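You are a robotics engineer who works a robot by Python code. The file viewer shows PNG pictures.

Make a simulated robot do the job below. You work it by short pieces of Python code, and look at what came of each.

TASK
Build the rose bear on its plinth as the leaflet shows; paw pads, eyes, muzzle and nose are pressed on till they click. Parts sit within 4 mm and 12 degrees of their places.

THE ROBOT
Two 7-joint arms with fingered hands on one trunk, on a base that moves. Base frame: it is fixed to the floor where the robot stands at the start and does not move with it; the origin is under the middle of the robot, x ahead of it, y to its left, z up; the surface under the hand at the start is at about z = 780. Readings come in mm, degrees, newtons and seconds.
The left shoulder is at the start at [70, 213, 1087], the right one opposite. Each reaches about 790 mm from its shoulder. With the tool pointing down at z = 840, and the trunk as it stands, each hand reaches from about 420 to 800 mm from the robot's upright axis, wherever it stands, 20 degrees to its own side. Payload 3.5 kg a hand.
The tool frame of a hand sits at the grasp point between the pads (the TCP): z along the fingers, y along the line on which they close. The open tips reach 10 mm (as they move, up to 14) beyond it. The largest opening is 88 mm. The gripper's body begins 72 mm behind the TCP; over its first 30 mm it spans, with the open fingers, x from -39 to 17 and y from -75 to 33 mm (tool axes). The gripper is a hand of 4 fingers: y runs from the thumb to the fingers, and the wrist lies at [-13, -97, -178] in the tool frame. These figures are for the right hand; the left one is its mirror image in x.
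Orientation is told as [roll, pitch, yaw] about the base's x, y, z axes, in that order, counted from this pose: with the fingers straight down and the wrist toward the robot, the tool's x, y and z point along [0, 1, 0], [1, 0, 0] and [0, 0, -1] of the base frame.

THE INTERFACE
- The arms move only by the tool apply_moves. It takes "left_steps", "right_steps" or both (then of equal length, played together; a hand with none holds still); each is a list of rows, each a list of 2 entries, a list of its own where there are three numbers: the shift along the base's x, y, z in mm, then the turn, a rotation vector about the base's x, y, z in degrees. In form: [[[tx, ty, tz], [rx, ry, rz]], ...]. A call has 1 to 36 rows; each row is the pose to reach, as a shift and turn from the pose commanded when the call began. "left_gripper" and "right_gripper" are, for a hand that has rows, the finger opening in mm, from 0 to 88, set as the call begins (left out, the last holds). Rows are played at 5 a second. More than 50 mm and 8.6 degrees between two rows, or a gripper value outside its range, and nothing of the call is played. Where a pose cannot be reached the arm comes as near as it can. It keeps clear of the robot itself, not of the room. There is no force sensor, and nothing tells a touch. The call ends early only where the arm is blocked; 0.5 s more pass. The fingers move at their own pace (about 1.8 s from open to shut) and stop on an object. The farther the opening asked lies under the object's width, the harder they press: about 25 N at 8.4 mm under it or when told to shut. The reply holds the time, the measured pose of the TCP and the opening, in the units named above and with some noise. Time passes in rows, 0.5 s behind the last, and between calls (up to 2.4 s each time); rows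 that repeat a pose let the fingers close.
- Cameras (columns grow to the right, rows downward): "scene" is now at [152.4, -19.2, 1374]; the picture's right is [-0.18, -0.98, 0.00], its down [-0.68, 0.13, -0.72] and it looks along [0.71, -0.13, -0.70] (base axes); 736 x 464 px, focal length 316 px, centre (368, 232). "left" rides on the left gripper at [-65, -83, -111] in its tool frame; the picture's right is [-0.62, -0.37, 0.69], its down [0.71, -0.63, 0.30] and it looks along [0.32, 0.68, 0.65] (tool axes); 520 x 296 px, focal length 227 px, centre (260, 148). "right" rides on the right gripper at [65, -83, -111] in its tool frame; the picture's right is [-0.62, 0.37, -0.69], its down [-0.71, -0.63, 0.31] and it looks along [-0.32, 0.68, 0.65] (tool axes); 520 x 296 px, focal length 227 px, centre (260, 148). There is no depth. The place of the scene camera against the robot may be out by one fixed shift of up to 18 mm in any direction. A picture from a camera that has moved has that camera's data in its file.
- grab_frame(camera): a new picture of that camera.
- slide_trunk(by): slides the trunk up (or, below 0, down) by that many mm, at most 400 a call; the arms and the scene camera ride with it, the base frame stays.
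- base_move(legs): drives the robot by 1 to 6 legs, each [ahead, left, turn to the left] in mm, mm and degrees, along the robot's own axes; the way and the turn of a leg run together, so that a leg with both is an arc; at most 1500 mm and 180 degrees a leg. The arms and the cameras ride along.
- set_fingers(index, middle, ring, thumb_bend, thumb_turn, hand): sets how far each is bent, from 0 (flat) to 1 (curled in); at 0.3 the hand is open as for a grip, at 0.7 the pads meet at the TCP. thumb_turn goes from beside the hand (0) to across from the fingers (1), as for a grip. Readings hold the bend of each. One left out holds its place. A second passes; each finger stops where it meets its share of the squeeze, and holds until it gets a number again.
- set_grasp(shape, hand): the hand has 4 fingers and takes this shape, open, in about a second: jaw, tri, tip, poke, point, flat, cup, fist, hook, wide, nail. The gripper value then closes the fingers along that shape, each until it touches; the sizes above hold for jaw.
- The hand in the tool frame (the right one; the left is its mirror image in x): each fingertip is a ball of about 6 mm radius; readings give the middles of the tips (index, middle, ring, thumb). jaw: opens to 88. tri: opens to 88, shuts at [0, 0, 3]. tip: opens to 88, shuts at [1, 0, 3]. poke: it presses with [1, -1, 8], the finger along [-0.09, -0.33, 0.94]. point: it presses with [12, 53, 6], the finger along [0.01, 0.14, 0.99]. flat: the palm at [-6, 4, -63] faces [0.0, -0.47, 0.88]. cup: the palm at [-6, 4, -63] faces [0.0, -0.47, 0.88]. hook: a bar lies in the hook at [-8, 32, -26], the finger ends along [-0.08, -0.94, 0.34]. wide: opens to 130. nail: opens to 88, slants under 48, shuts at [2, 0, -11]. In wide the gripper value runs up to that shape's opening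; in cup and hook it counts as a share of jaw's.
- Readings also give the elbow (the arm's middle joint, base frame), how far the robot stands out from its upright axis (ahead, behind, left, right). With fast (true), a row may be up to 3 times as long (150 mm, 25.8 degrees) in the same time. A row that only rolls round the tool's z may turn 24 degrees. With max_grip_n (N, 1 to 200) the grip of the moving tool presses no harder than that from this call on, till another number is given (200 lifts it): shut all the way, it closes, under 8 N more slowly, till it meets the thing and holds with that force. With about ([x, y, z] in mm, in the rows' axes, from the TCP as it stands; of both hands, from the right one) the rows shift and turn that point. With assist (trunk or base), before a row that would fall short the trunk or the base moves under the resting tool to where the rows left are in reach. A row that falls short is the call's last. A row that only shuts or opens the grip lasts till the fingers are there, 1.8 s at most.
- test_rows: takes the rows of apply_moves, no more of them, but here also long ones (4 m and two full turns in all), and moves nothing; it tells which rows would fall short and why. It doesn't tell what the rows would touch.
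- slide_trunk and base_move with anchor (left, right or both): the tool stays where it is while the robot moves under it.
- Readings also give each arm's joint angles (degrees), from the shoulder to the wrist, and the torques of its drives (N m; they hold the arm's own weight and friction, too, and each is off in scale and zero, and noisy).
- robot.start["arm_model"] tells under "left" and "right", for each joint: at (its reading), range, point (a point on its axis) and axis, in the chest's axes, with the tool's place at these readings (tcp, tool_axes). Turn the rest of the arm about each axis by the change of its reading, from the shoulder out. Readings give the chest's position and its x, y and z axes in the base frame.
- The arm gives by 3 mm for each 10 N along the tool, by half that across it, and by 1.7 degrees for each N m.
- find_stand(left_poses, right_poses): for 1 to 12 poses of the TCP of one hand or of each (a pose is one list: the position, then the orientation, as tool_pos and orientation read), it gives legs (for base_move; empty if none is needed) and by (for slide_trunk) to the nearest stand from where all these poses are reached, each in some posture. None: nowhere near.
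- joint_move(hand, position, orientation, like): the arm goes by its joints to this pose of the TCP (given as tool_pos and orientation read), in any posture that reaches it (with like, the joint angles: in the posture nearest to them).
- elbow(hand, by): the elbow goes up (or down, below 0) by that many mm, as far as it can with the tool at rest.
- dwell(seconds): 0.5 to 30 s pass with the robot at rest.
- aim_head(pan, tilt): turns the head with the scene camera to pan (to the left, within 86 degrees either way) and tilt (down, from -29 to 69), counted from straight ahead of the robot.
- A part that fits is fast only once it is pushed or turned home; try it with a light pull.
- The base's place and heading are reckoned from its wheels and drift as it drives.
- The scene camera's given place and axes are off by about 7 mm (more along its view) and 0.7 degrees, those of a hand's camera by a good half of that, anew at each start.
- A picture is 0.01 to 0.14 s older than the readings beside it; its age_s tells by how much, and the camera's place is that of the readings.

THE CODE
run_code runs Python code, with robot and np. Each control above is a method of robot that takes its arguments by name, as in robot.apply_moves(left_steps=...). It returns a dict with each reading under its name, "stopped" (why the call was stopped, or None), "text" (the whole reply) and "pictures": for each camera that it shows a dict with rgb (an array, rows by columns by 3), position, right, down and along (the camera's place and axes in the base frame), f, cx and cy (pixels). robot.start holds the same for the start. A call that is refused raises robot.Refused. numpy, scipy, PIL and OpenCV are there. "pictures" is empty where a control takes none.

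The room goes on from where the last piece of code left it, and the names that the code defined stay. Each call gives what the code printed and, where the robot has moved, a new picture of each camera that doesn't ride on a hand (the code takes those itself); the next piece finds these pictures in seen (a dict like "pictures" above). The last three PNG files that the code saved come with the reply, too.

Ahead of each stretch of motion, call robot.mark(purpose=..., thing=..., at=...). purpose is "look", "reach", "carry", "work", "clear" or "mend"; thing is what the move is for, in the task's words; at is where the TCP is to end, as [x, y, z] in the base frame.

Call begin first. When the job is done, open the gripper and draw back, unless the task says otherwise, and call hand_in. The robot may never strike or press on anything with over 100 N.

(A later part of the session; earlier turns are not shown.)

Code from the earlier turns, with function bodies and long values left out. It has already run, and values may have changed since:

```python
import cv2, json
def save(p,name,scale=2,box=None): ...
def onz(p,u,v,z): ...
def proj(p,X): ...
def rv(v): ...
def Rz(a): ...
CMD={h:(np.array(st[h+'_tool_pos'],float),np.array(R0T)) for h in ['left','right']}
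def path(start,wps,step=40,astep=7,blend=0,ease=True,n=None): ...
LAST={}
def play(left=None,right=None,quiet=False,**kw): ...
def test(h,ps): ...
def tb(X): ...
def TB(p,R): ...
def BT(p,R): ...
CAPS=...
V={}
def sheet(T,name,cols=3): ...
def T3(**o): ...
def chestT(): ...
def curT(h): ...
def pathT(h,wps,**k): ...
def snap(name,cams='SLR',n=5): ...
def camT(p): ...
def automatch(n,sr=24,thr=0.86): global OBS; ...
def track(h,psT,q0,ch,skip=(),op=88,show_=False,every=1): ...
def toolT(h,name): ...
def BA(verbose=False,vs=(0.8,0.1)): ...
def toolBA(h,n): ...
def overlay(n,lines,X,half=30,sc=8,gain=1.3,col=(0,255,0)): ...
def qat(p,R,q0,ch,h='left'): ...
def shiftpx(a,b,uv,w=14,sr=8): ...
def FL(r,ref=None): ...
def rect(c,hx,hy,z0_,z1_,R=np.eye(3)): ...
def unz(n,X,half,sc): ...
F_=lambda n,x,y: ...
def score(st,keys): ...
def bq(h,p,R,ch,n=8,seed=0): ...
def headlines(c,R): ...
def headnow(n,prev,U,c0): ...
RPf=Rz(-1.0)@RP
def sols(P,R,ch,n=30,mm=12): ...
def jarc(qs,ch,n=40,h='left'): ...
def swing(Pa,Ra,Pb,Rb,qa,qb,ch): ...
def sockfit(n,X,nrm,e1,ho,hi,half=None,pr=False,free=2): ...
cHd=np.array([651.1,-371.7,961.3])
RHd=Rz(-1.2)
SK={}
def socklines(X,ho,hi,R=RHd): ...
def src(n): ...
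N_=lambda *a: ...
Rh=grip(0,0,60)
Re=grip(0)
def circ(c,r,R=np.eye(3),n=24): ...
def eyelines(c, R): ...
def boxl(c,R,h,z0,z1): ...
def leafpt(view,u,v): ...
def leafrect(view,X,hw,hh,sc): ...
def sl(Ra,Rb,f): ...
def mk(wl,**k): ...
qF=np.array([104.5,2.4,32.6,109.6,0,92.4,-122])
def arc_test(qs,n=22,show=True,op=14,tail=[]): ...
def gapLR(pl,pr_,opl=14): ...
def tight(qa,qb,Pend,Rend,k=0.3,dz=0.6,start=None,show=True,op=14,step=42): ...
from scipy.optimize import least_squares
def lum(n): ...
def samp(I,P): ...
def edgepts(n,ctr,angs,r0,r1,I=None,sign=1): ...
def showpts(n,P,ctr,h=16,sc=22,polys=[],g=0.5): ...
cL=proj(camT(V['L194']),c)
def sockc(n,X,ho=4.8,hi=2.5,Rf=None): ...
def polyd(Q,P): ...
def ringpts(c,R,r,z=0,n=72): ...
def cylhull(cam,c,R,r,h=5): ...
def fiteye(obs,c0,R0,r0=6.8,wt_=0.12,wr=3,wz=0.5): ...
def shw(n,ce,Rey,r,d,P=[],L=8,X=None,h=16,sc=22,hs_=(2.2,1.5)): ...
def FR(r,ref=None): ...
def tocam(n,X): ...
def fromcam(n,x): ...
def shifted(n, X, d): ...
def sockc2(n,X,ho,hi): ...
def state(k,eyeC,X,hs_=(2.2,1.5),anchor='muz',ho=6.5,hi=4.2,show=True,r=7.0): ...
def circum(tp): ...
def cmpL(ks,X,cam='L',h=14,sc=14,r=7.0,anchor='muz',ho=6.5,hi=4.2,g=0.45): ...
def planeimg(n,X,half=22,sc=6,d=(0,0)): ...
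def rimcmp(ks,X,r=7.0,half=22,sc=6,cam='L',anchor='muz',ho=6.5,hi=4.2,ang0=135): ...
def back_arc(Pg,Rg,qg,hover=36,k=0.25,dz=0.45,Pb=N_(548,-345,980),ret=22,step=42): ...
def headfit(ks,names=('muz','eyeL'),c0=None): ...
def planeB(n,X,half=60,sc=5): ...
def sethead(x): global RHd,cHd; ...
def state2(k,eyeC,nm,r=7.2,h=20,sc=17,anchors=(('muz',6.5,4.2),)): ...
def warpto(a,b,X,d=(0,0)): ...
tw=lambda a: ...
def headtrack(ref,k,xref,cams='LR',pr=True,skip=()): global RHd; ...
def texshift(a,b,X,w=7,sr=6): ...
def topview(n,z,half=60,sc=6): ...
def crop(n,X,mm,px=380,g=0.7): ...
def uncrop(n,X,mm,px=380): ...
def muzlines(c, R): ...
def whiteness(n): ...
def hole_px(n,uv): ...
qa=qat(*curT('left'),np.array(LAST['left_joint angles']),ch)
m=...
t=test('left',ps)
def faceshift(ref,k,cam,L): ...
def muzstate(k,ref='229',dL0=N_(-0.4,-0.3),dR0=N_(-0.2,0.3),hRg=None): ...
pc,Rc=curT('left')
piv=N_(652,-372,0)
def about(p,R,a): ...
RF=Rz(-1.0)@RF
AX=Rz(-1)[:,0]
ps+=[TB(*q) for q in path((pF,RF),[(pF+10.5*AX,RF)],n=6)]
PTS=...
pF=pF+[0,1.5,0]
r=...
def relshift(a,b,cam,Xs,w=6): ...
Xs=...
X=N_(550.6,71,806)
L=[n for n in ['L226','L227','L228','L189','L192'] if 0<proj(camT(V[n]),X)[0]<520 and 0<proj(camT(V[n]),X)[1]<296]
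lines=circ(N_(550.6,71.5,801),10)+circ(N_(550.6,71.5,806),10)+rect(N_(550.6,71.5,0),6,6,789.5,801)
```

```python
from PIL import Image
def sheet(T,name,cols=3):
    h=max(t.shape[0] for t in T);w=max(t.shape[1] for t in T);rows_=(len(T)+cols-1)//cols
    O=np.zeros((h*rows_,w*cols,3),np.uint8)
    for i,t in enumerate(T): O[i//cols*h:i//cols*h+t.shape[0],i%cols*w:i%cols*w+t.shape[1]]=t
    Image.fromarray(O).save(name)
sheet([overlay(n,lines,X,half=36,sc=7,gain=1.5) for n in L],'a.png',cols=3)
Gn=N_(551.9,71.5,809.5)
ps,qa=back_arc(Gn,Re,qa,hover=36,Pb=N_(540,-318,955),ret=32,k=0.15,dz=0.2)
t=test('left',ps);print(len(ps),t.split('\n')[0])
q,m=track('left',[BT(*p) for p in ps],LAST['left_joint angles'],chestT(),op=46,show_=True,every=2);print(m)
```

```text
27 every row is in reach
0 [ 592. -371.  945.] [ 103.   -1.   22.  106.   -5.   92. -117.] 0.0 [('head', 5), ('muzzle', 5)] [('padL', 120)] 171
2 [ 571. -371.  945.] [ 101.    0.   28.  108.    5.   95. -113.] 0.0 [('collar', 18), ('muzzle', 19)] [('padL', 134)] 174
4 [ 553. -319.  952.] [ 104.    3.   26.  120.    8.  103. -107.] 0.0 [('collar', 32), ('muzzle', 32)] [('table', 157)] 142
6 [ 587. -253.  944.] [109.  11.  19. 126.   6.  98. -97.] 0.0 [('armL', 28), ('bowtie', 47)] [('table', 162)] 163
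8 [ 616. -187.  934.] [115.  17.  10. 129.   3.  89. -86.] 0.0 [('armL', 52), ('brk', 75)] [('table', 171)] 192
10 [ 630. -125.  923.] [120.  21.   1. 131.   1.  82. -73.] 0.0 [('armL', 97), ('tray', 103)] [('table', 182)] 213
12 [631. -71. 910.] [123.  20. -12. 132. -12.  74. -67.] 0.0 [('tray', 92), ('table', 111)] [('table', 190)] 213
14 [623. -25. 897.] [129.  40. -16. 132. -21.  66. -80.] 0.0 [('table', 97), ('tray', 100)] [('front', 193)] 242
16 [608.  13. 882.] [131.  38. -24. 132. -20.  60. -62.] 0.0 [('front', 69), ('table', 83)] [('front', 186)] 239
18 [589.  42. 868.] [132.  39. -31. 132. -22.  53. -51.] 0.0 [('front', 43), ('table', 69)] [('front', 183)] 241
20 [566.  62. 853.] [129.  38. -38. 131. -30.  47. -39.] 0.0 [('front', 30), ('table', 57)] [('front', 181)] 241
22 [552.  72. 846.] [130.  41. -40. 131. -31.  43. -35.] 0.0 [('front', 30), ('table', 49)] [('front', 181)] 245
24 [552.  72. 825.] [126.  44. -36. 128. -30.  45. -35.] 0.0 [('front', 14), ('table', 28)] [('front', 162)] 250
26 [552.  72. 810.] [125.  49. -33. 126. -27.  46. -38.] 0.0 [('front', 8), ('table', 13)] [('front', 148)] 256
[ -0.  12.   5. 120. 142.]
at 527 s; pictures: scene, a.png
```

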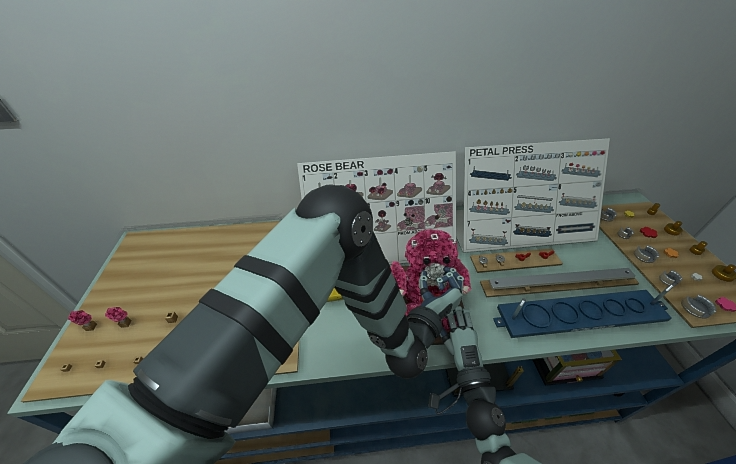

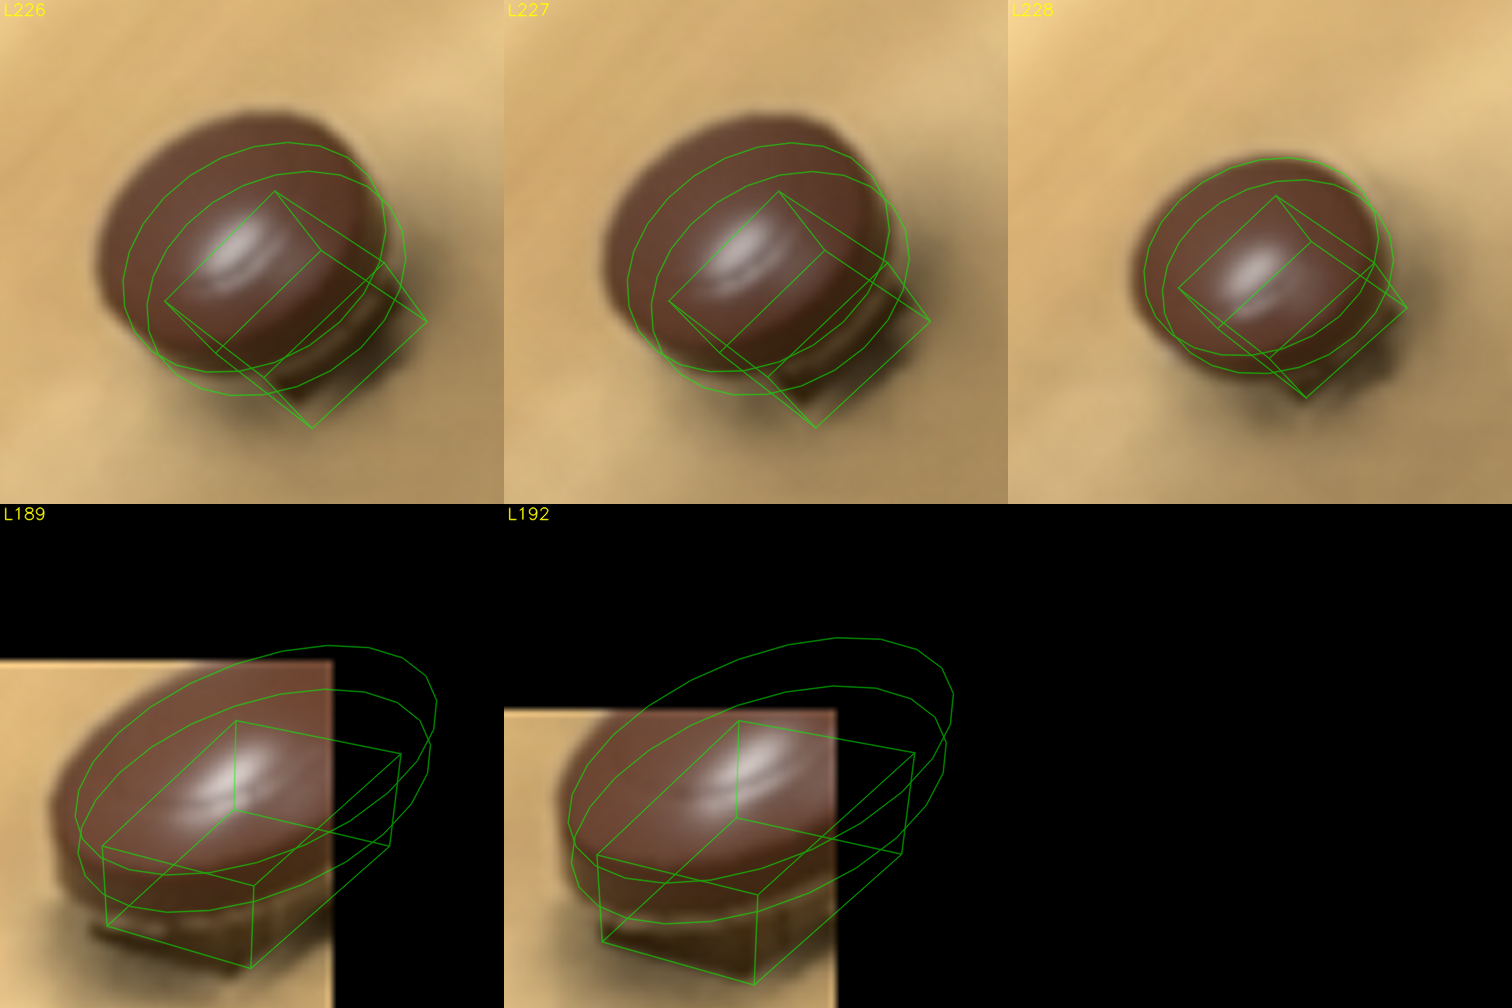

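```python
robot.mark(purpose='clear',thing='muzzle',at=tb(BT(*ps[2])[0]).round().tolist())
r=play(left=[CMD['left']]+ps[:3],quiet=True,left_gripper=44)
snap('235','LR',7)
robot.mark(purpose='reach',thing='nose',at=tb(Gn).round().tolist())
r=play(left=ps[3:],left_gripper=38);FR(r)
snap('236','SLR',9)
pt,Rt=toolT('left','L236');print(pt,r['left_fingertips'])
c0=N_(pt[0]-1.3,pt[1],pt[2]-8.9)
lines=circ(c0,10.5)+circ(c0+[0,0,6],10.5)+rect(c0*[1,1,0],6,6,c0[2]-11.3,c0[2])
sheet([overlay('L236',lines,c0,half=45,sc=10,gain=1.8)],'a.png',cols=1)
save(V['R236'],'b.png',scale=2);save(V['L235'],'c.png',scale=2)
```

```text
left pos [554.2   5.8 809.8] rpy [-0.1, -0.2, -6.8] err [ 0.01 -0.29  0.3 ] [-0.12 -0.19  0.  ] open 38.6 
  q [139.1, 62.2, -33.4, 126.7, -15.2, 44.8, -46.3] elb [464.5, 115.4, 1269.6] tq [5.62, -8.78, 1.33, 1.05, -0.5, 0.34, 0.12]
  t 534.9 chest [38.3, -155.1, 1189.4] base [39.6, -160.2, -37.8]
   FR [  0.7  -1.6 -24.7] [-0.5  -0.3   0.6  -0.33 -0.25 -0.13 -0.3 ]
[553.11  70.27 809.86] [[-6.8, 25.9, 3.4], [7.3, 25.6, 2.5], [21.3, -5.6, -47.8], [-0.6, -25.8, 2.8]]
at 535 s; pictures: scene, a.png, b.png, c.png
```

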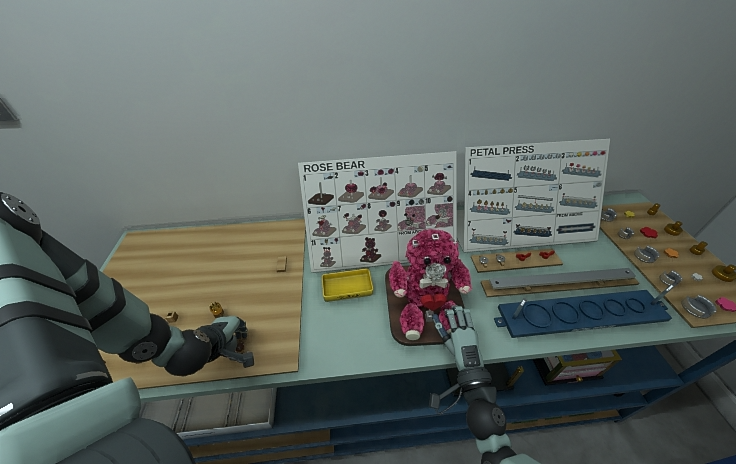

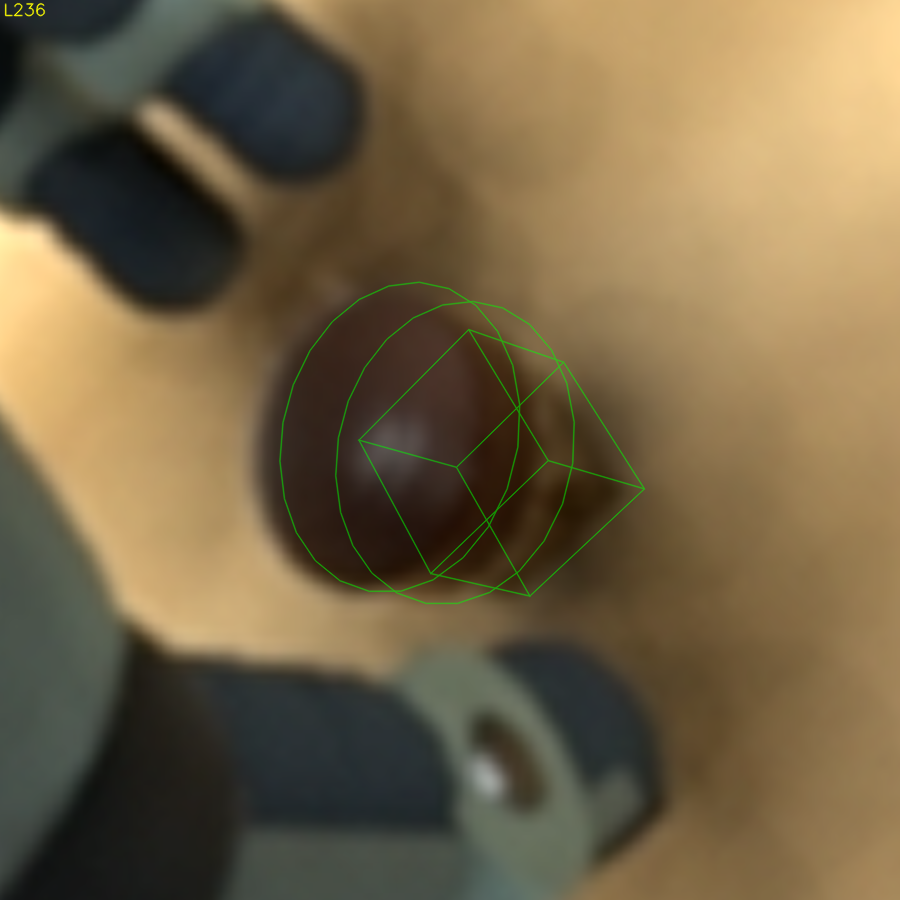

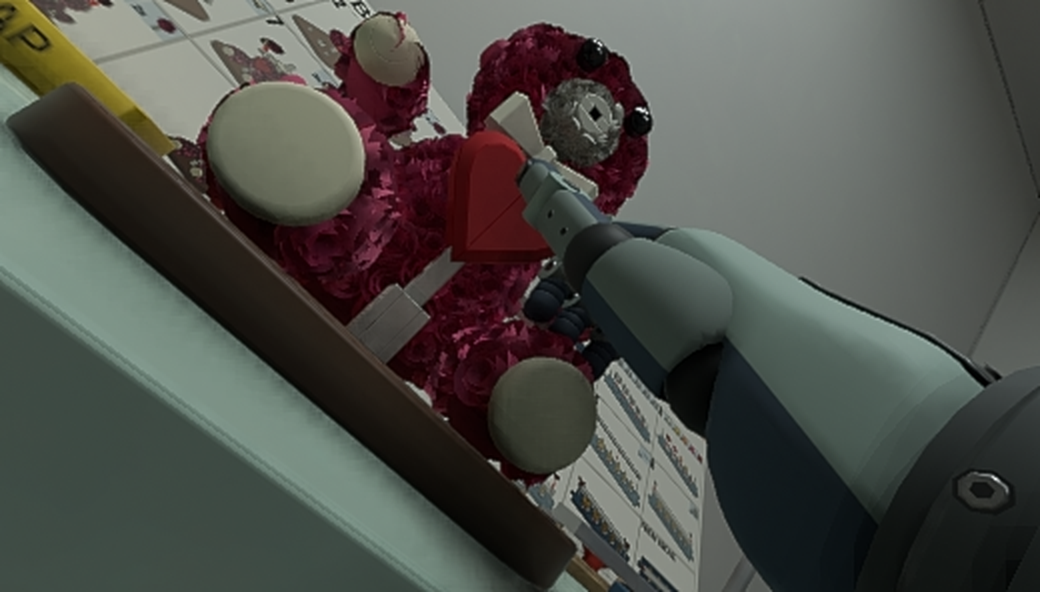

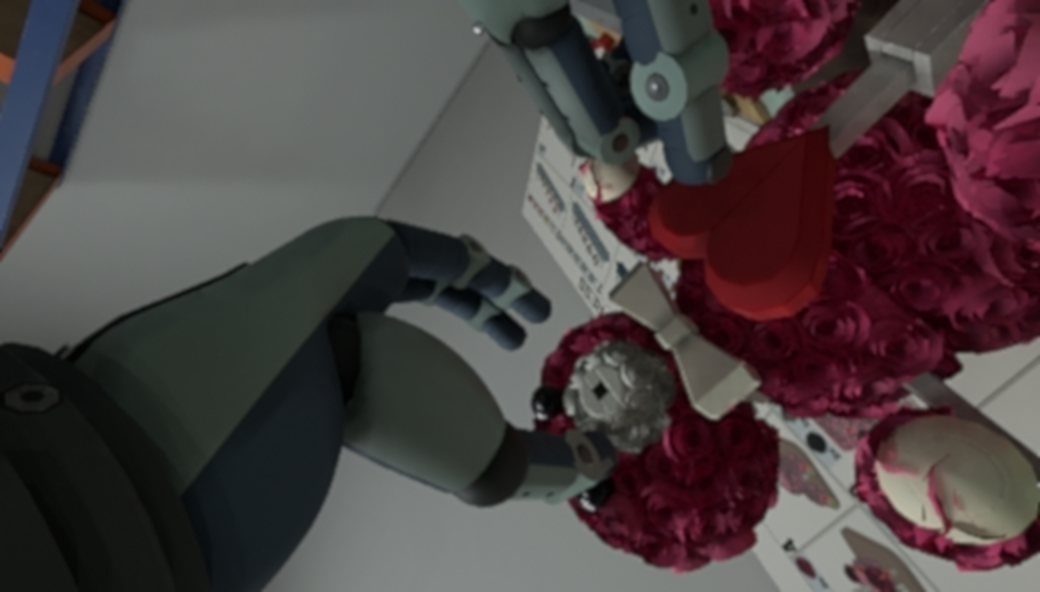

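```python
f=unz('L236',c0,45,10);X=onz(camT(V['L236']),*f(450-26,450-1),c0[2]);off=X-c0;print(off)
Gn=curT('left')[0]+[off[0]*0.8,off[1]*0.85,0]
r=play(left=pathT('left',[(Gn,Re)],n=1)*5,left_gripper=0,max_grip_n=12,quiet=True)
print(r['left_fingertips'],circum(r['left_fingertips']),r['time_s'])
snap('237','L',7)
robot.mark(purpose='carry',thing='nose',at=tb(N_(570,-372,946)).round().tolist())
r=play(left=pathT('left',[(Gn+[-0.3,0,26],Re)],n=4),quiet=True)
print(r['left_fingertips'],circum(r['left_fingertips']),r['time_s'])
snap('238','L',11)
sheet([showpts(n,[],cL,26,10,g=0.6) for n in['L236','L237','L238']],'a.png',cols=3)
```

```text
[1.56 1.74 0.  ]
[[-6.8, 12.4, 3.2], [8.2, 11.5, 2.9], [21.3, -5.6, -47.8], [-0.1, -15.6, 2.3]] (array([-0.06, -0.79]), np.float64(14.810170350747143)) 536.4
[[-8.6, 12.1, 4.2], [6.8, 10.2, 4.0], [21.0, -4.9, -54.2], [-0.7, -14.9, 1.7]] (array([-2.37, -0.73]), np.float64(14.26590814707298)) 537.7
at 538 s; pictures: scene, a.png
```

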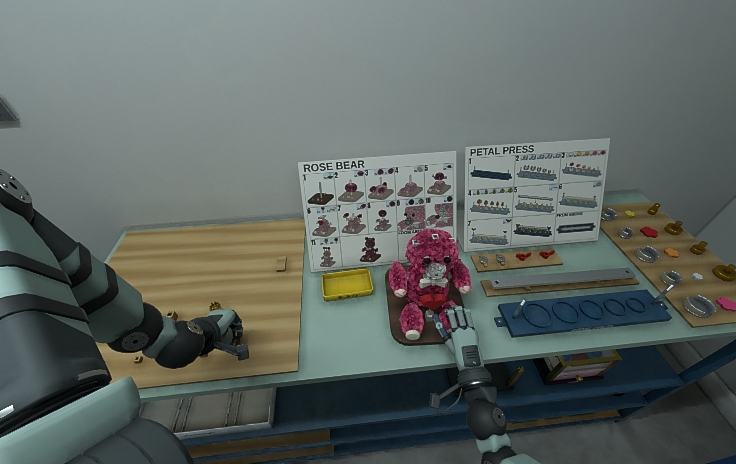

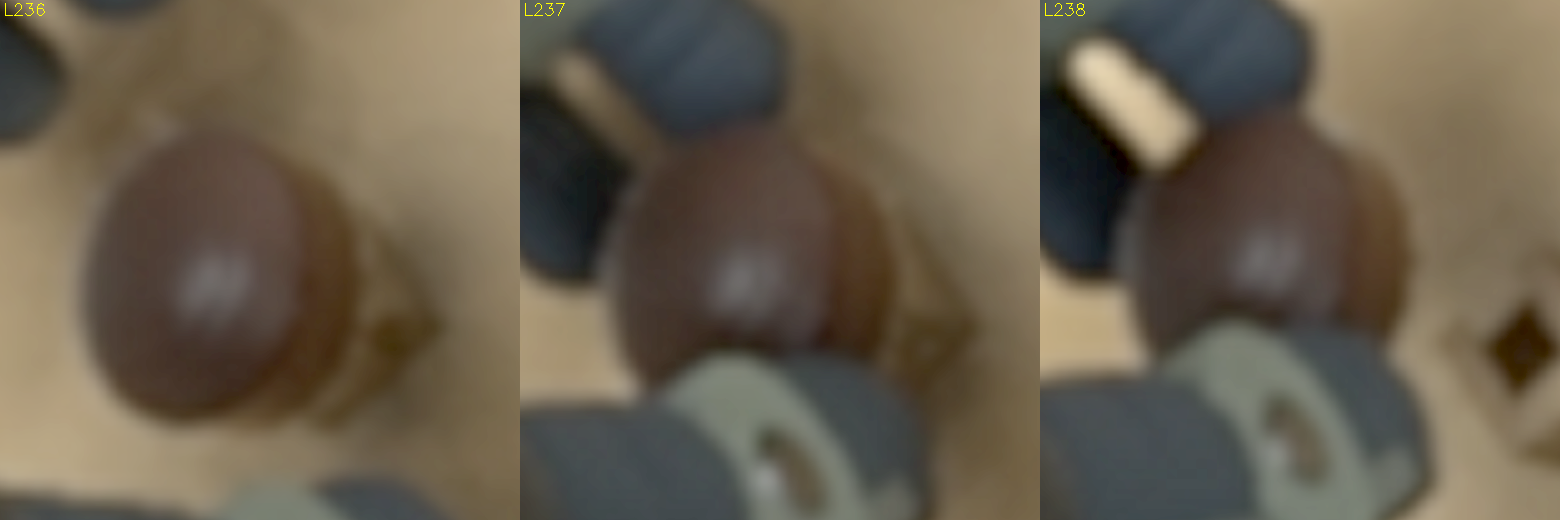

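```python
for n in ['L235','R235','R236','S236']: automatch(n)
BA()
h5=hole_px('L235',(300,195));r5=hole_px('R235',(297.5,56.5));Hn,e_=T3(L235=h5,R235=r5);print(Hn,e_,h5,r5,SK['muz'])
def eyepx(n,X):
    cam=camT(V[n]);u,v=proj(cam,X);I=V[n]['rgb'].astype(float);u0,v0=int(u)-13,max(int(v)-13,0);Wd=I[v0:v0+27,u0:u0+27];return u,v
sheet([showpts(n,[proj(camT(V[n]),X) for X in (Hn,SK['eyeL']-[4,0,0],SK['eyeR']-[4,0,0])],proj(camT(V[n]),Hn),50,7,g=0.6) for n in['L235','R235']],'a.png',cols=2)
ch=chestT();RN=RPf;AX=RN[:,2]
Pi=Hn-(8.9+22)*AX+[0,-0.5,0.5];print(Pi)
qa=qat(*curT('left'),np.array(LAST['left_joint angles']),ch);qb=qat(N_(540,-315,955),RN,qF,ch)
ps=tight(qa,qb,Pi,RN,0.1,0.1)
print(len(ps),test('left',ps).split('\n')[0])
q,m=track('left',[BT(*p) for p in ps],LAST['left_joint angles'],ch,op=24,show_=True,every=2);print(m,min(gapLR(BT(*p),(N_(556,-408,814),Rh),24) for p in ps))
```

```text
L235 17 13 shift px [ 0.9 -1.2]
R235 16 14 shift px [ 0.43 -0.66]
R236 17 15 shift px [ 0.39 -0.16]
S236 197 187 shift px [ 0.26 -0.25]
[ 597.17 -369.94  945.58] [[-0.3, -0.0], [-0.2, 0.0]] [300.06 195.53] [297.6   55.87] [ 615.  -371.8  945.6]
[ 566.27 -369.9   946.08]
21 every row is in reach
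0 [561.  72. 840.] [135.  47. -37. 130. -22.  45. -40.] 0.1 [('front', 17), ('table', 44)] [('front', 172)] 250
2 [591.  66. 858.] [130.  39. -34. 130. -23.  52. -44.] 0.0 [('front', 38), ('crown', 60)] [('front', 173)] 242
4 [617.  49. 877.] [130.  37. -28. 129. -18.  58. -52.] 0.0 [('front', 68), ('table', 79)] [('front', 175)] 238
6 [640.  21. 895.] [131.  39. -20. 129. -14.  65. -67.] 0.0 [('table', 97), ('front', 100)] [('front', 178)] 241
8 [655. -19. 912.] [127.  42. -13. 128. -26.  71. -94.] 0.0 [('table', 114), ('tray', 117)] [('front', 184)] 245
10 [660. -71. 926.] [120.  26. -13. 127. -34.  79. -98.] 0.0 [('tray', 106), ('table', 112)] [('table', 182)] 224
12 [ 652. -134.  937.] [118.  18.  -2. 127. -12.  86. -89.] 0.0 [('armL', 91), ('table', 104)] [('table', 172)] 210
14 [ 626. -203.  945.] [113.  15.  12. 125.   5.  94. -92.] 0.0 [('armL', 47), ('head', 66)] [('table', 160)] 195
16 [ 583. -269.  951.] [ 107.    8.   20.  124.    7.  101. -101.] 0.0 [('armL', 34), ('bowtie', 45)] [('table', 156)] 160
18 [ 555. -330.  951.] [ 103.    3.   27.  118.    8.  102. -108.] 0.0 [('collar', 31), ('muzzle', 31)] [('table', 154)] 146
20 [ 566. -370.  946.] [ 101.    0.   29.  109.    8.   96. -111.] 0.0 [('collar', 16), ('muzzle', 17)] [('padL', 138)] 169
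[ -0.  12.  16. 138. 145.] 36.866757884369036
at 538 s; pictures: scene, a.png
```

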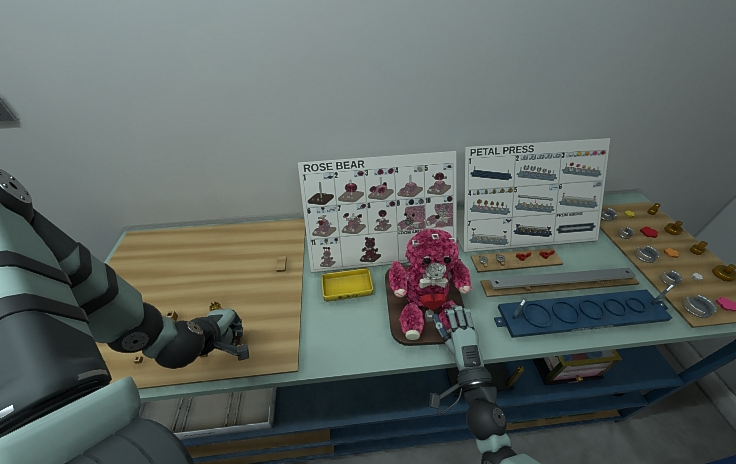

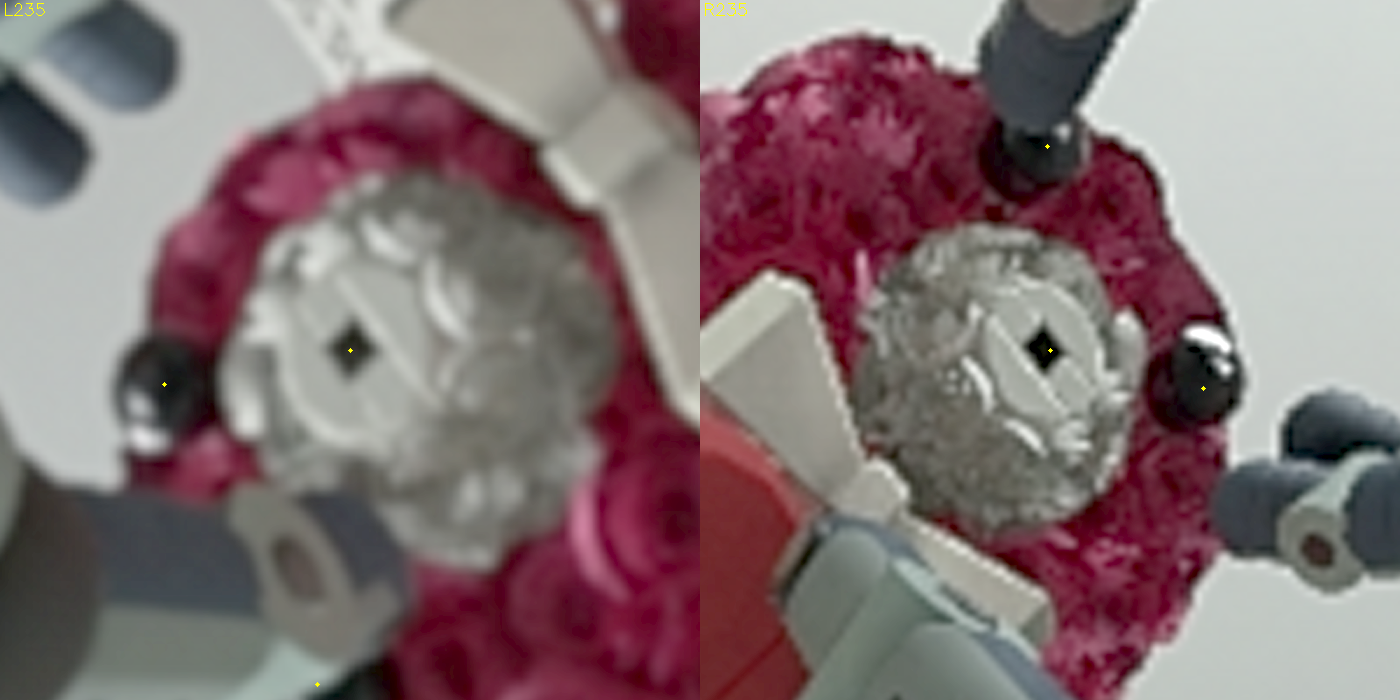

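```python
RN=Rz(-1)@RPf;AX=RN[:,2];sethead(N_(0.9,-0.1,-0.5,-2))
Pi=Hn-(8.9+22)*AX+[0,-0.5,0.8]
qb=qat(N_(540,-315,955),RN,qF,ch);ps=tight(qa,qb,Pi,RN,0.1,0.1)
t=test('left',ps);assert t.startswith('every'),t
r=play(left=ps);FR(r);tqL0=np.array(r['left_joint torques'])
print(r['left_fingertips'])
snap('239','SLR',11)
for n in ['S239','R239','L239']: automatch(n)
BA()
pt,Rt=toolBA('left','L239');c=pt+Rt@N_(-0.5,0,8.9)
sheet([showpts(n,proj(camT(V[n]),np.vstack([ringpts(c,Rt,10.5,0,24),Hn])),proj(camT(V[n]),c+5*AX),h,700/2/h,g=0.6) for n,h in[('L239',32),('R239',25)]],'a.png',cols=2)
```

```text
left pos [ 515.9 -434.6  946.8] rpy [89.9, -0.4, -99.2] err [-0.31 -1.2   0.42] [-0.38  0.16 -0.39] open 12.9 
  q [104.2, -3.9, 21.2, 110.6, -8.3, 96.2, -117.6] elb [434.1, -234.5, 1231.4] tq [12.33, 0.7, 1.73, -0.77, -0.26, 0.69, 0.11]
  t 543.0 chest [38.4, -156.8, 1187.2] base [39.6, -160.3, -37.8]
   FR [ -0.   -0.7 -24.6] [-0.32 -0.22  0.34 -0.27 -0.22 -0.08 -0.23]
[[-6.8, 12.3, 4.1], [8.2, 11.1, 3.0], [20.9, -2.9, -54.9], [-0.7, -14.9, 1.7]]
S239 125 121 shift px [ 0.24 -0.25]
R239 15 13 shift px [-0.03  0.32]
L239 19 12 shift px [ 0.46 -0.28]
at 543 s; pictures: scene, a.png
```

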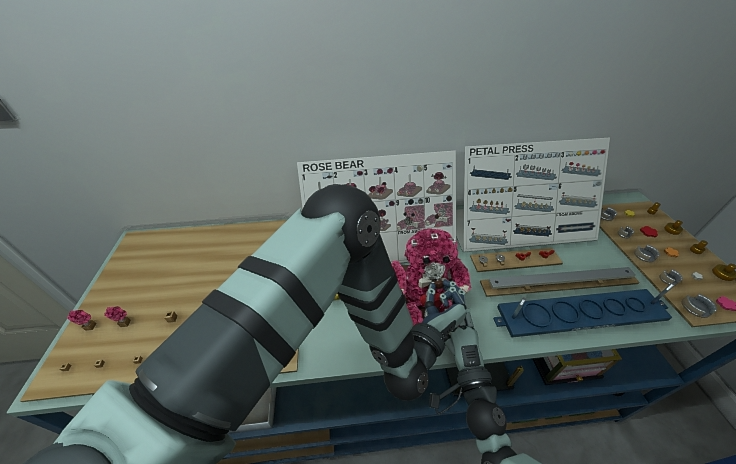

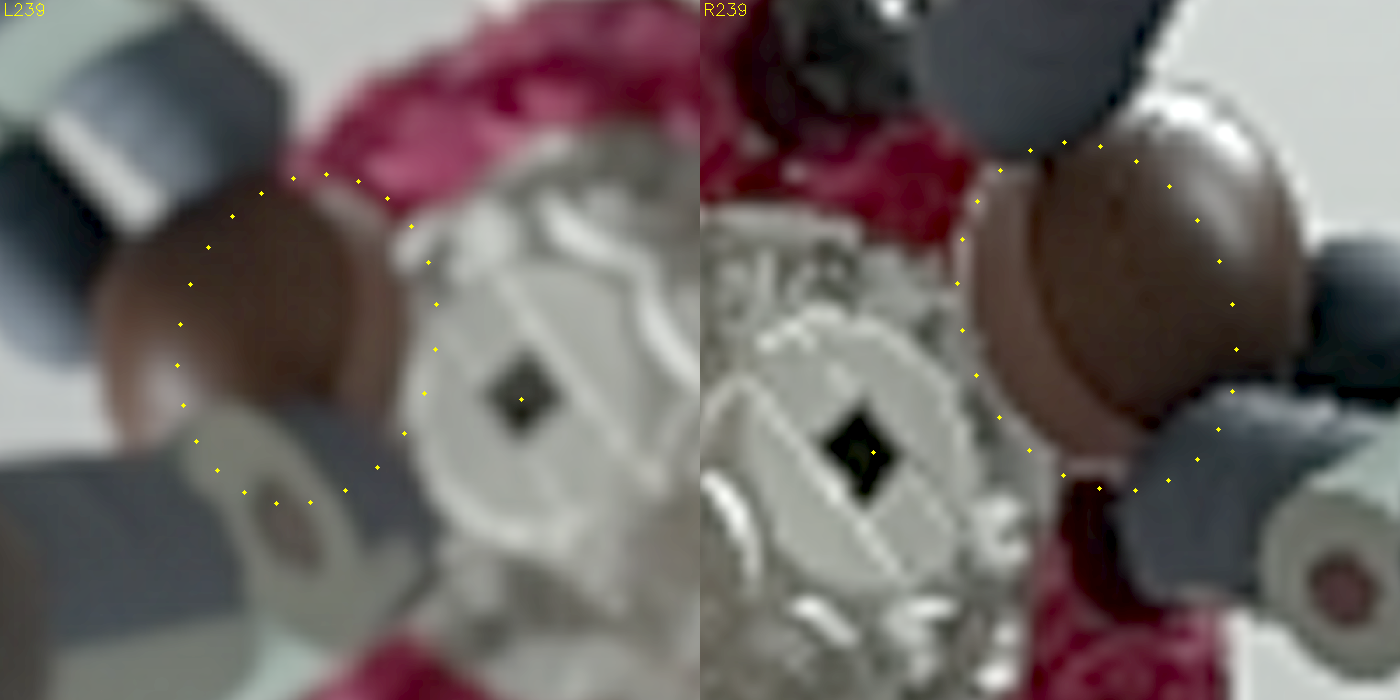

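```python
def redness(n):
    I=V[n]['rgb'].astype(float);return (I[...,0]-I[...,2])
cN=proj(camT(V['L239']),c);cNR=proj(camT(V['R239']),c)
G_=lambda n:V[n]['rgb'][...,1].astype(float)
oL=edgepts('L239',cN+[-3,0],np.r_[np.arange(-42,18,6),np.arange(152,172,6)],10,20,I=G_('L239'))
oR=edgepts('R239',cNR+[2,-2],np.r_[np.arange(118,205,7),np.arange(-52,-12,6)],8,17,I=G_('R239'))
o8=edgepts('L238',cN+[-3,0],np.r_[np.arange(-54,24,6),np.arange(152,172,6)],10,20,I=G_('L238'))
o6=edgepts('L236',cN+[-4,2],np.r_[np.arange(-100,-50,8),np.arange(-40,50,8),np.arange(90,230,8)],10,18,I=G_('L236'))
bL=edgepts('L239',cN+[-6,-1],np.arange(-35,25,7),7,13,I=V['L239']['rgb'][...,0].astype(float))
bR=edgepts('R239',cNR+[4,-2],np.arange(115,205,8),6.5,10.5,I=V['R239']['rgb'][...,0].astype(float))
b6=edgepts('L236',cN+[-6,1],np.arange(-40,50,8),7,13,I=V['L236']['rgb'][...,2].astype(float),sign=-1)
sheet([showpts('L239',np.vstack([oL,bL]),cN,24,13),showpts('R239',np.vstack([oR,bR]),cNR,24,13),showpts('L238',o8,cN,24,13),showpts('L236',np.vstack([o6,b6]),cN,24,13)],'a.png',cols=2)
```

```text
at 543 s; pictures: a.png
```

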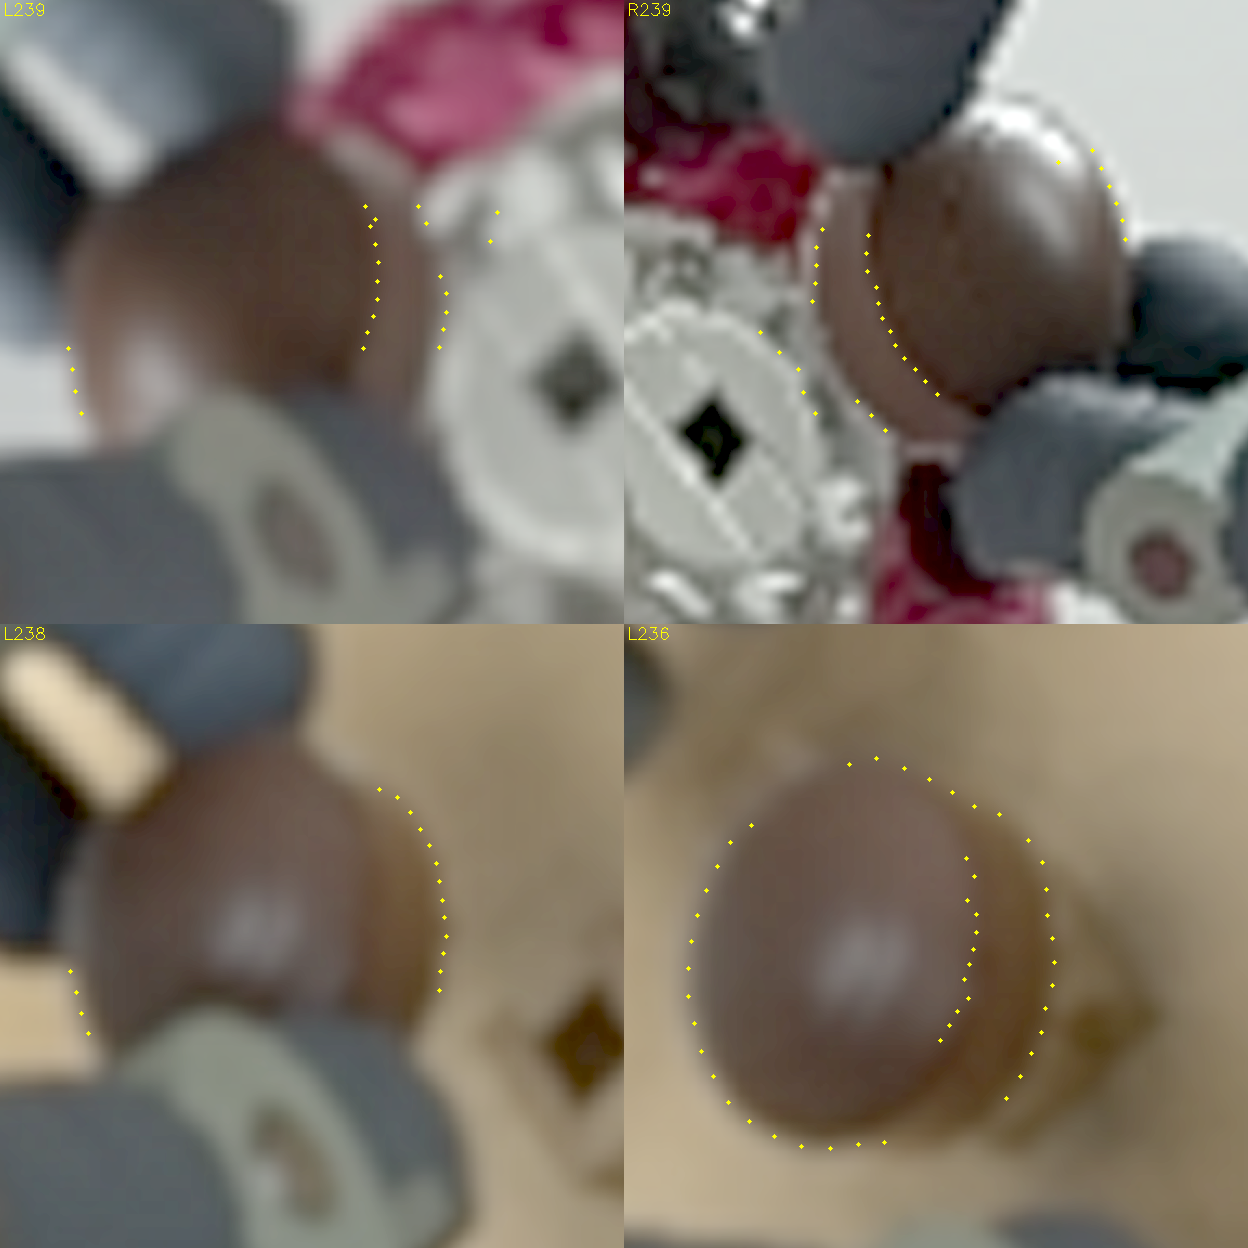

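```python
def nosepts(c,R,r,h,hd):
    P=[ringpts(c,R,r,0,48),ringpts(c,R,r,-h,48)]
    for t in np.radians(np.arange(10,90,10)): P.append(ringpts(c,R,r*np.cos(t),-h-hd*np.sin(t),48))
    return np.vstack(P)
def hulld(cam,P3,P):
    Q=proj(cam,P3);o=Q.mean(0);H=cv2.convexHull(((Q-o)*100).astype(np.float32))[:,0];return polyd(H,(P-o)*100)/100
oR2=edgepts('R239',cNR+[2,-2],np.arange(118,205,7),8,12.8,I=-redness('R239')+0.3*G_('R239'))
oRd=oR[-6:];o8k=o8
pt6,Rt6=toolT('left','L236')
def res(x):
    r_,h,hd=x[:3];c6=c0+[x[3],x[4],0];cc=c+Rt@x[5:8];R=Rt@rv([x[8],x[9],0]);cl,cr=camT(V['L239']),camT(V['R239']);c6m=camT(V['L236'])
    P3=nosepts(cc,R,r_,h,hd)
    return np.r_[hulld(c6m,nosepts(c6,Re,r_,h,hd),o6),hulld(c6m,ringpts(c6,Re,r_,-h),b6),hulld(cl,P3,o8k),hulld(cl,P3,oL[-9:]),hulld(cl,ringpts(cc,R,r_,-h),bL[1:]),hulld(cr,P3,np.vstack([oR2,oRd])),hulld(cr,ringpts(cc,R,r_,-h),bR),x[8]*0.08,x[9]*0.08]
x0=np.r_[10,5.5,4,1.5,1.7,0,0,0,0,0]
s=least_squares(res,x0,loss='soft_l1',f_scale=0.3,jac=lambda x:np.array([(res(x+e*0.05)-res(x-e*0.05))/0.1 for e in np.eye(10)]).T);x=s.x
print(x.round(2),np.sqrt((s.fun**2).mean()),(np.sqrt(np.diag(np.linalg.inv(s.jac.T@s.jac)))*0.5).round(2))
cno=c+Rt@x[5:8];Rno=Rt@rv([x[8],x[9],0]);NS=x[:3].copy()
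def holefit(n,X,hh=2.5):
    cam=camT(V[n]);u,v=proj(cam,X);h=6 if n[0]=='R' else 7;x0,y0=int(u)-h,int(v)-h;I=V[n]['rgb'][y0:y0+2*h+1,x0:x0+2*h+1,1].astype(float);s=8
    Q=proj(cam,np.array([X+RHd@N_(0,a*hh,b*hh) for a,b in((1,1),(-1,1),(-1,-1),(1,-1))]));best=None
    for rng,st in((3,0.5),(0.5,0.1)):
        c0_=np.zeros(2) if best is None else best[1]
        for a in np.arange(-rng,rng+1e-6,st):
            for b in np.arange(-rng,rng+1e-6,st):
                d=c0_+[a,b];M=np.full((I.shape[0]*s,I.shape[1]*s),255,np.uint8);cv2.fillPoly(M,[(((Q+d-[x0,y0])*s-0.5)*16).astype(np.int32)],0,cv2.LINE_AA,4)
                M=cv2.resize(cv2.GaussianBlur(M.astype(np.float32),(0,0),(0.8 if n[0]=='L' else 0.35)*s),I.shape[::-1],interpolation=cv2.INTER_AREA);sc_=np.corrcoef(M.ravel(),I.ravel())[0,1]
                if best is None or sc_>best[0]: best=(sc_,d)
    return N_(u,v)+best[1],round(best[0],2)
a,b=holefit('L239',Hn),holefit('R239',Hn);print(a,b);Hn2,e_=T3(L239=a[0],R239=b[0]);print(Hn2,e_)
print('back',RHd.T@(cno-Hn2),'tip',RHd.T@(cno+8*Rno[:,2]-Hn2),'axis',RHd.T@Rno[:,2])
sheet([showpts(n,P,cc_,24,13,polys=[proj(camT(V[n]),ringpts(cno,Rno,NS[0],z)) for z in(0,-NS[1])]) for n,P,cc_ in[('L239',np.vstack([oL,bL]),cN),('R239',np.vstack([oR2,oRd,bR]),cNR)]],'a.png',cols=2)
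```

```text
[ 9.87  6.6  -0.67  1.19  2.12  1.81  0.81  0.49 -0.48  6.19] 0.4118901739431134 [    0.1      0.24 14320.56     0.18     0.15     0.34     0.5      0.54     2.58     1.36]
(array([304.9 , 194.79]), np.float64(0.96)) (array([296.41,  55.33]), np.float64(0.91))
[ 596.95 -369.58  945.15] [[0.4, 0.1], [0.3, -0.0]]
back [-22.52  -1.92   2.79] tip [-14.57  -2.02   3.66] axis [ 0.99 -0.01  0.11]
at 543 s; pictures: a.png
```

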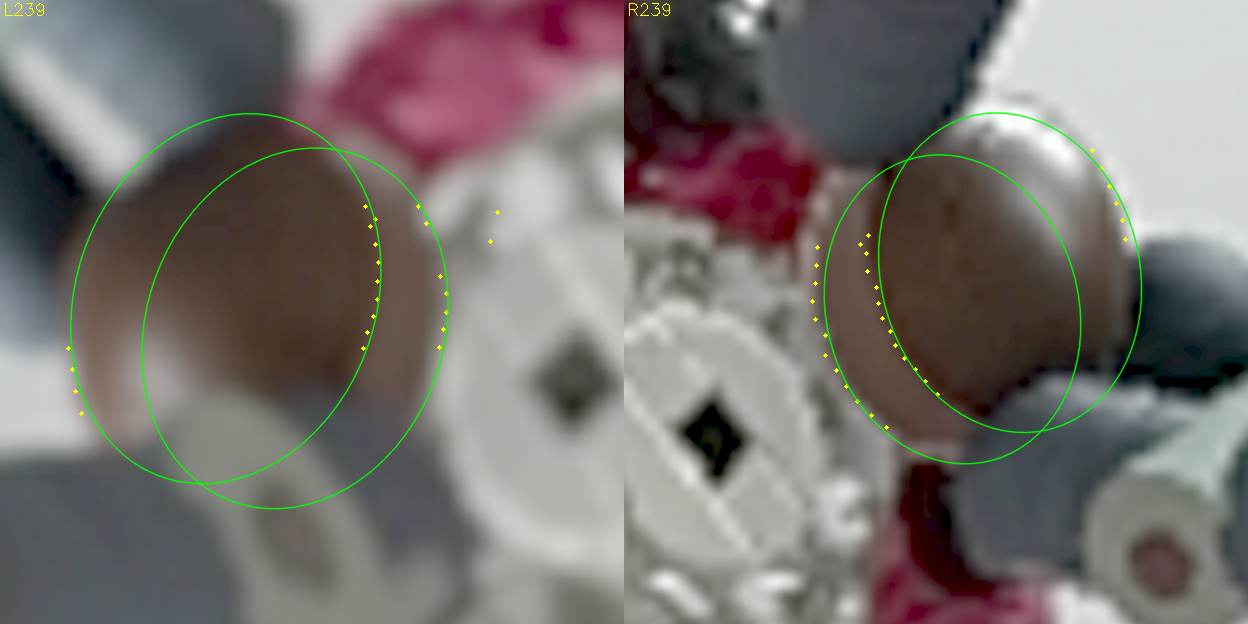

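```python
dLn=a[0]-proj(camT(V['L239']),Hn2);dRn=b[0]-proj(camT(V['R239']),Hn2);print(dLn,dRn)
mR=cNR-24+np.array([(1000-624,92),(1045-624,104),(968-624,100),(925-624,444),(828-624,180),(1127-624,330)])/13
mL=cN-24+np.array([(352,138),(388,153),(63,265)])/13
def res(x,parts=False):
    r_,h,hd=x[:3];c6=c0+[x[3],x[4],0];cc=c+Rt@x[5:8];R=Rt@rv([x[8],x[9],0]);cl,cr=camT(V['L239']),camT(V['R239']);c6m=camT(V['L236'])
    P3=nosepts(cc,R,r_,h,hd)
    L=[hulld(c6m,nosepts(c6,Re,r_,h,hd),o6),hulld(c6m,ringpts(c6,Re,r_,-h),b6),0.6*hulld(cl,P3,o8k-dLn),hulld(cl,P3,np.vstack([oL[-9:],mL])-dLn),0.7*hulld(cl,ringpts(cc,R,r_,-h),bL[1:]-dLn),hulld(cr,P3,np.vstack([oR2[:-1],oRd,mR,mR])-dRn),0.7*hulld(cr,ringpts(cc,R,r_,-h),bR-dRn),N_(x[8]*0.1,x[9]*0.1,(x[2]-4)*0.5)]
    return L if parts else np.concatenate(L)
x0=np.r_[10,5.5,4,1.5,1.7,0,0,0,0,0]
s=least_squares(res,x0,loss='soft_l1',f_scale=0.5,jac=lambda x:np.array([(res(x+e*0.05)-res(x-e*0.05))/0.1 for e in np.eye(10)]).T);x=s.x
print(x.round(2),np.sqrt((s.fun**2).mean()),(np.sqrt(np.diag(np.linalg.inv(s.jac.T@s.jac)))*0.5).round(2))
for p_ in res(x,True): print(p_.round(1))
cno=c+Rt@x[5:8];Rno=Rt@rv([x[8],x[9],0]);NS=x[:3].copy()
print('back',RHd.T@(cno-Hn2),'tip',RHd.T@(cno+8*Rno[:,2]-Hn2),'axis',RHd.T@Rno[:,2])
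sheet([showpts(n,P,cc_,24,13,polys=[proj(camT(V[n]),ringpts(cq,Rq,NS[0],z))+d for z in(0,-NS[1])]) for n,P,cc_,d,cq,Rq in[('L239',np.vstack([oL,bL,mL]),cN,dLn,cno,Rno),('R239',np.vstack([oR2,oRd,bR,mR]),cNR,dRn,cno,Rno),('L236',np.vstack([o6,b6]),cN,0,c0+[x[3],x[4],0],Re)]],'a.png',cols=2)
```

```text
[-0.44 -0.05] [-0.35  0.04]
[ 9.89  6.51  1.03  1.25  2.14  0.46 -0.53 -1.44  1.18  6.11] 0.32478394767576624 [0.09 0.2  1.38 0.16 0.13 0.33 0.21 0.4  1.82 1.23]
[-0.1  0.5  0.4  0.3 -0.1 -0.5  0.1  0.4  0.5  0.  -0.3 -0.1  0.1  0.1 -0.1  0.1  0.   0.2  0.2 -1.  -0.5  0.2  0.6  0.3  0.2  0.2 -0.   0.  -0.1  0.   0.  -0.  -0.1
 -0.3 -0.3 -0.3 -0.7]
[-0.   0.2 -0.6  0.   0.  -0.1 -0.3 -0.4  0.2 -0.3 -0.4 -0.5]
[-0.3 -0.1 -0.1 -0.2 -0.2 -0.1 -0.2 -0.2 -0.2 -0.  -0.1 -0.   0.2 -0.1 -0.2 -0.2 -0.1]
[-0.5 -0.1 -0.1 -0.1 -0.2  0.5  0.2 -0.1 -0.1  0.3  0.7  0.9]
[-0.3 -0.1 -0.   0.   0.1  0.1  0.1  0.1]
[ 0.   0.1  0.1  0.   0.   0.4 -0.2  0.2  0.2 -0.1 -0.2 -0.1  0.  -0.2 -0.3 -0.3 -0.3 -0.3  0.2  0.3 -0.3 -0.1  1.   0.2  0.2  0.3 -0.3 -0.1  1.   0.2]
[ 0.1  0.1  0.   0.1  0.1  0.   0.1  0.  -0.   0.3  0.2  0.1]
[ 0.1  0.6 -1.5]
back [-24.44  -0.58   1.44] tip [-16.49  -0.44   2.3 ] axis [0.99 0.02 0.11]
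at 543 s; pictures: a.png
```

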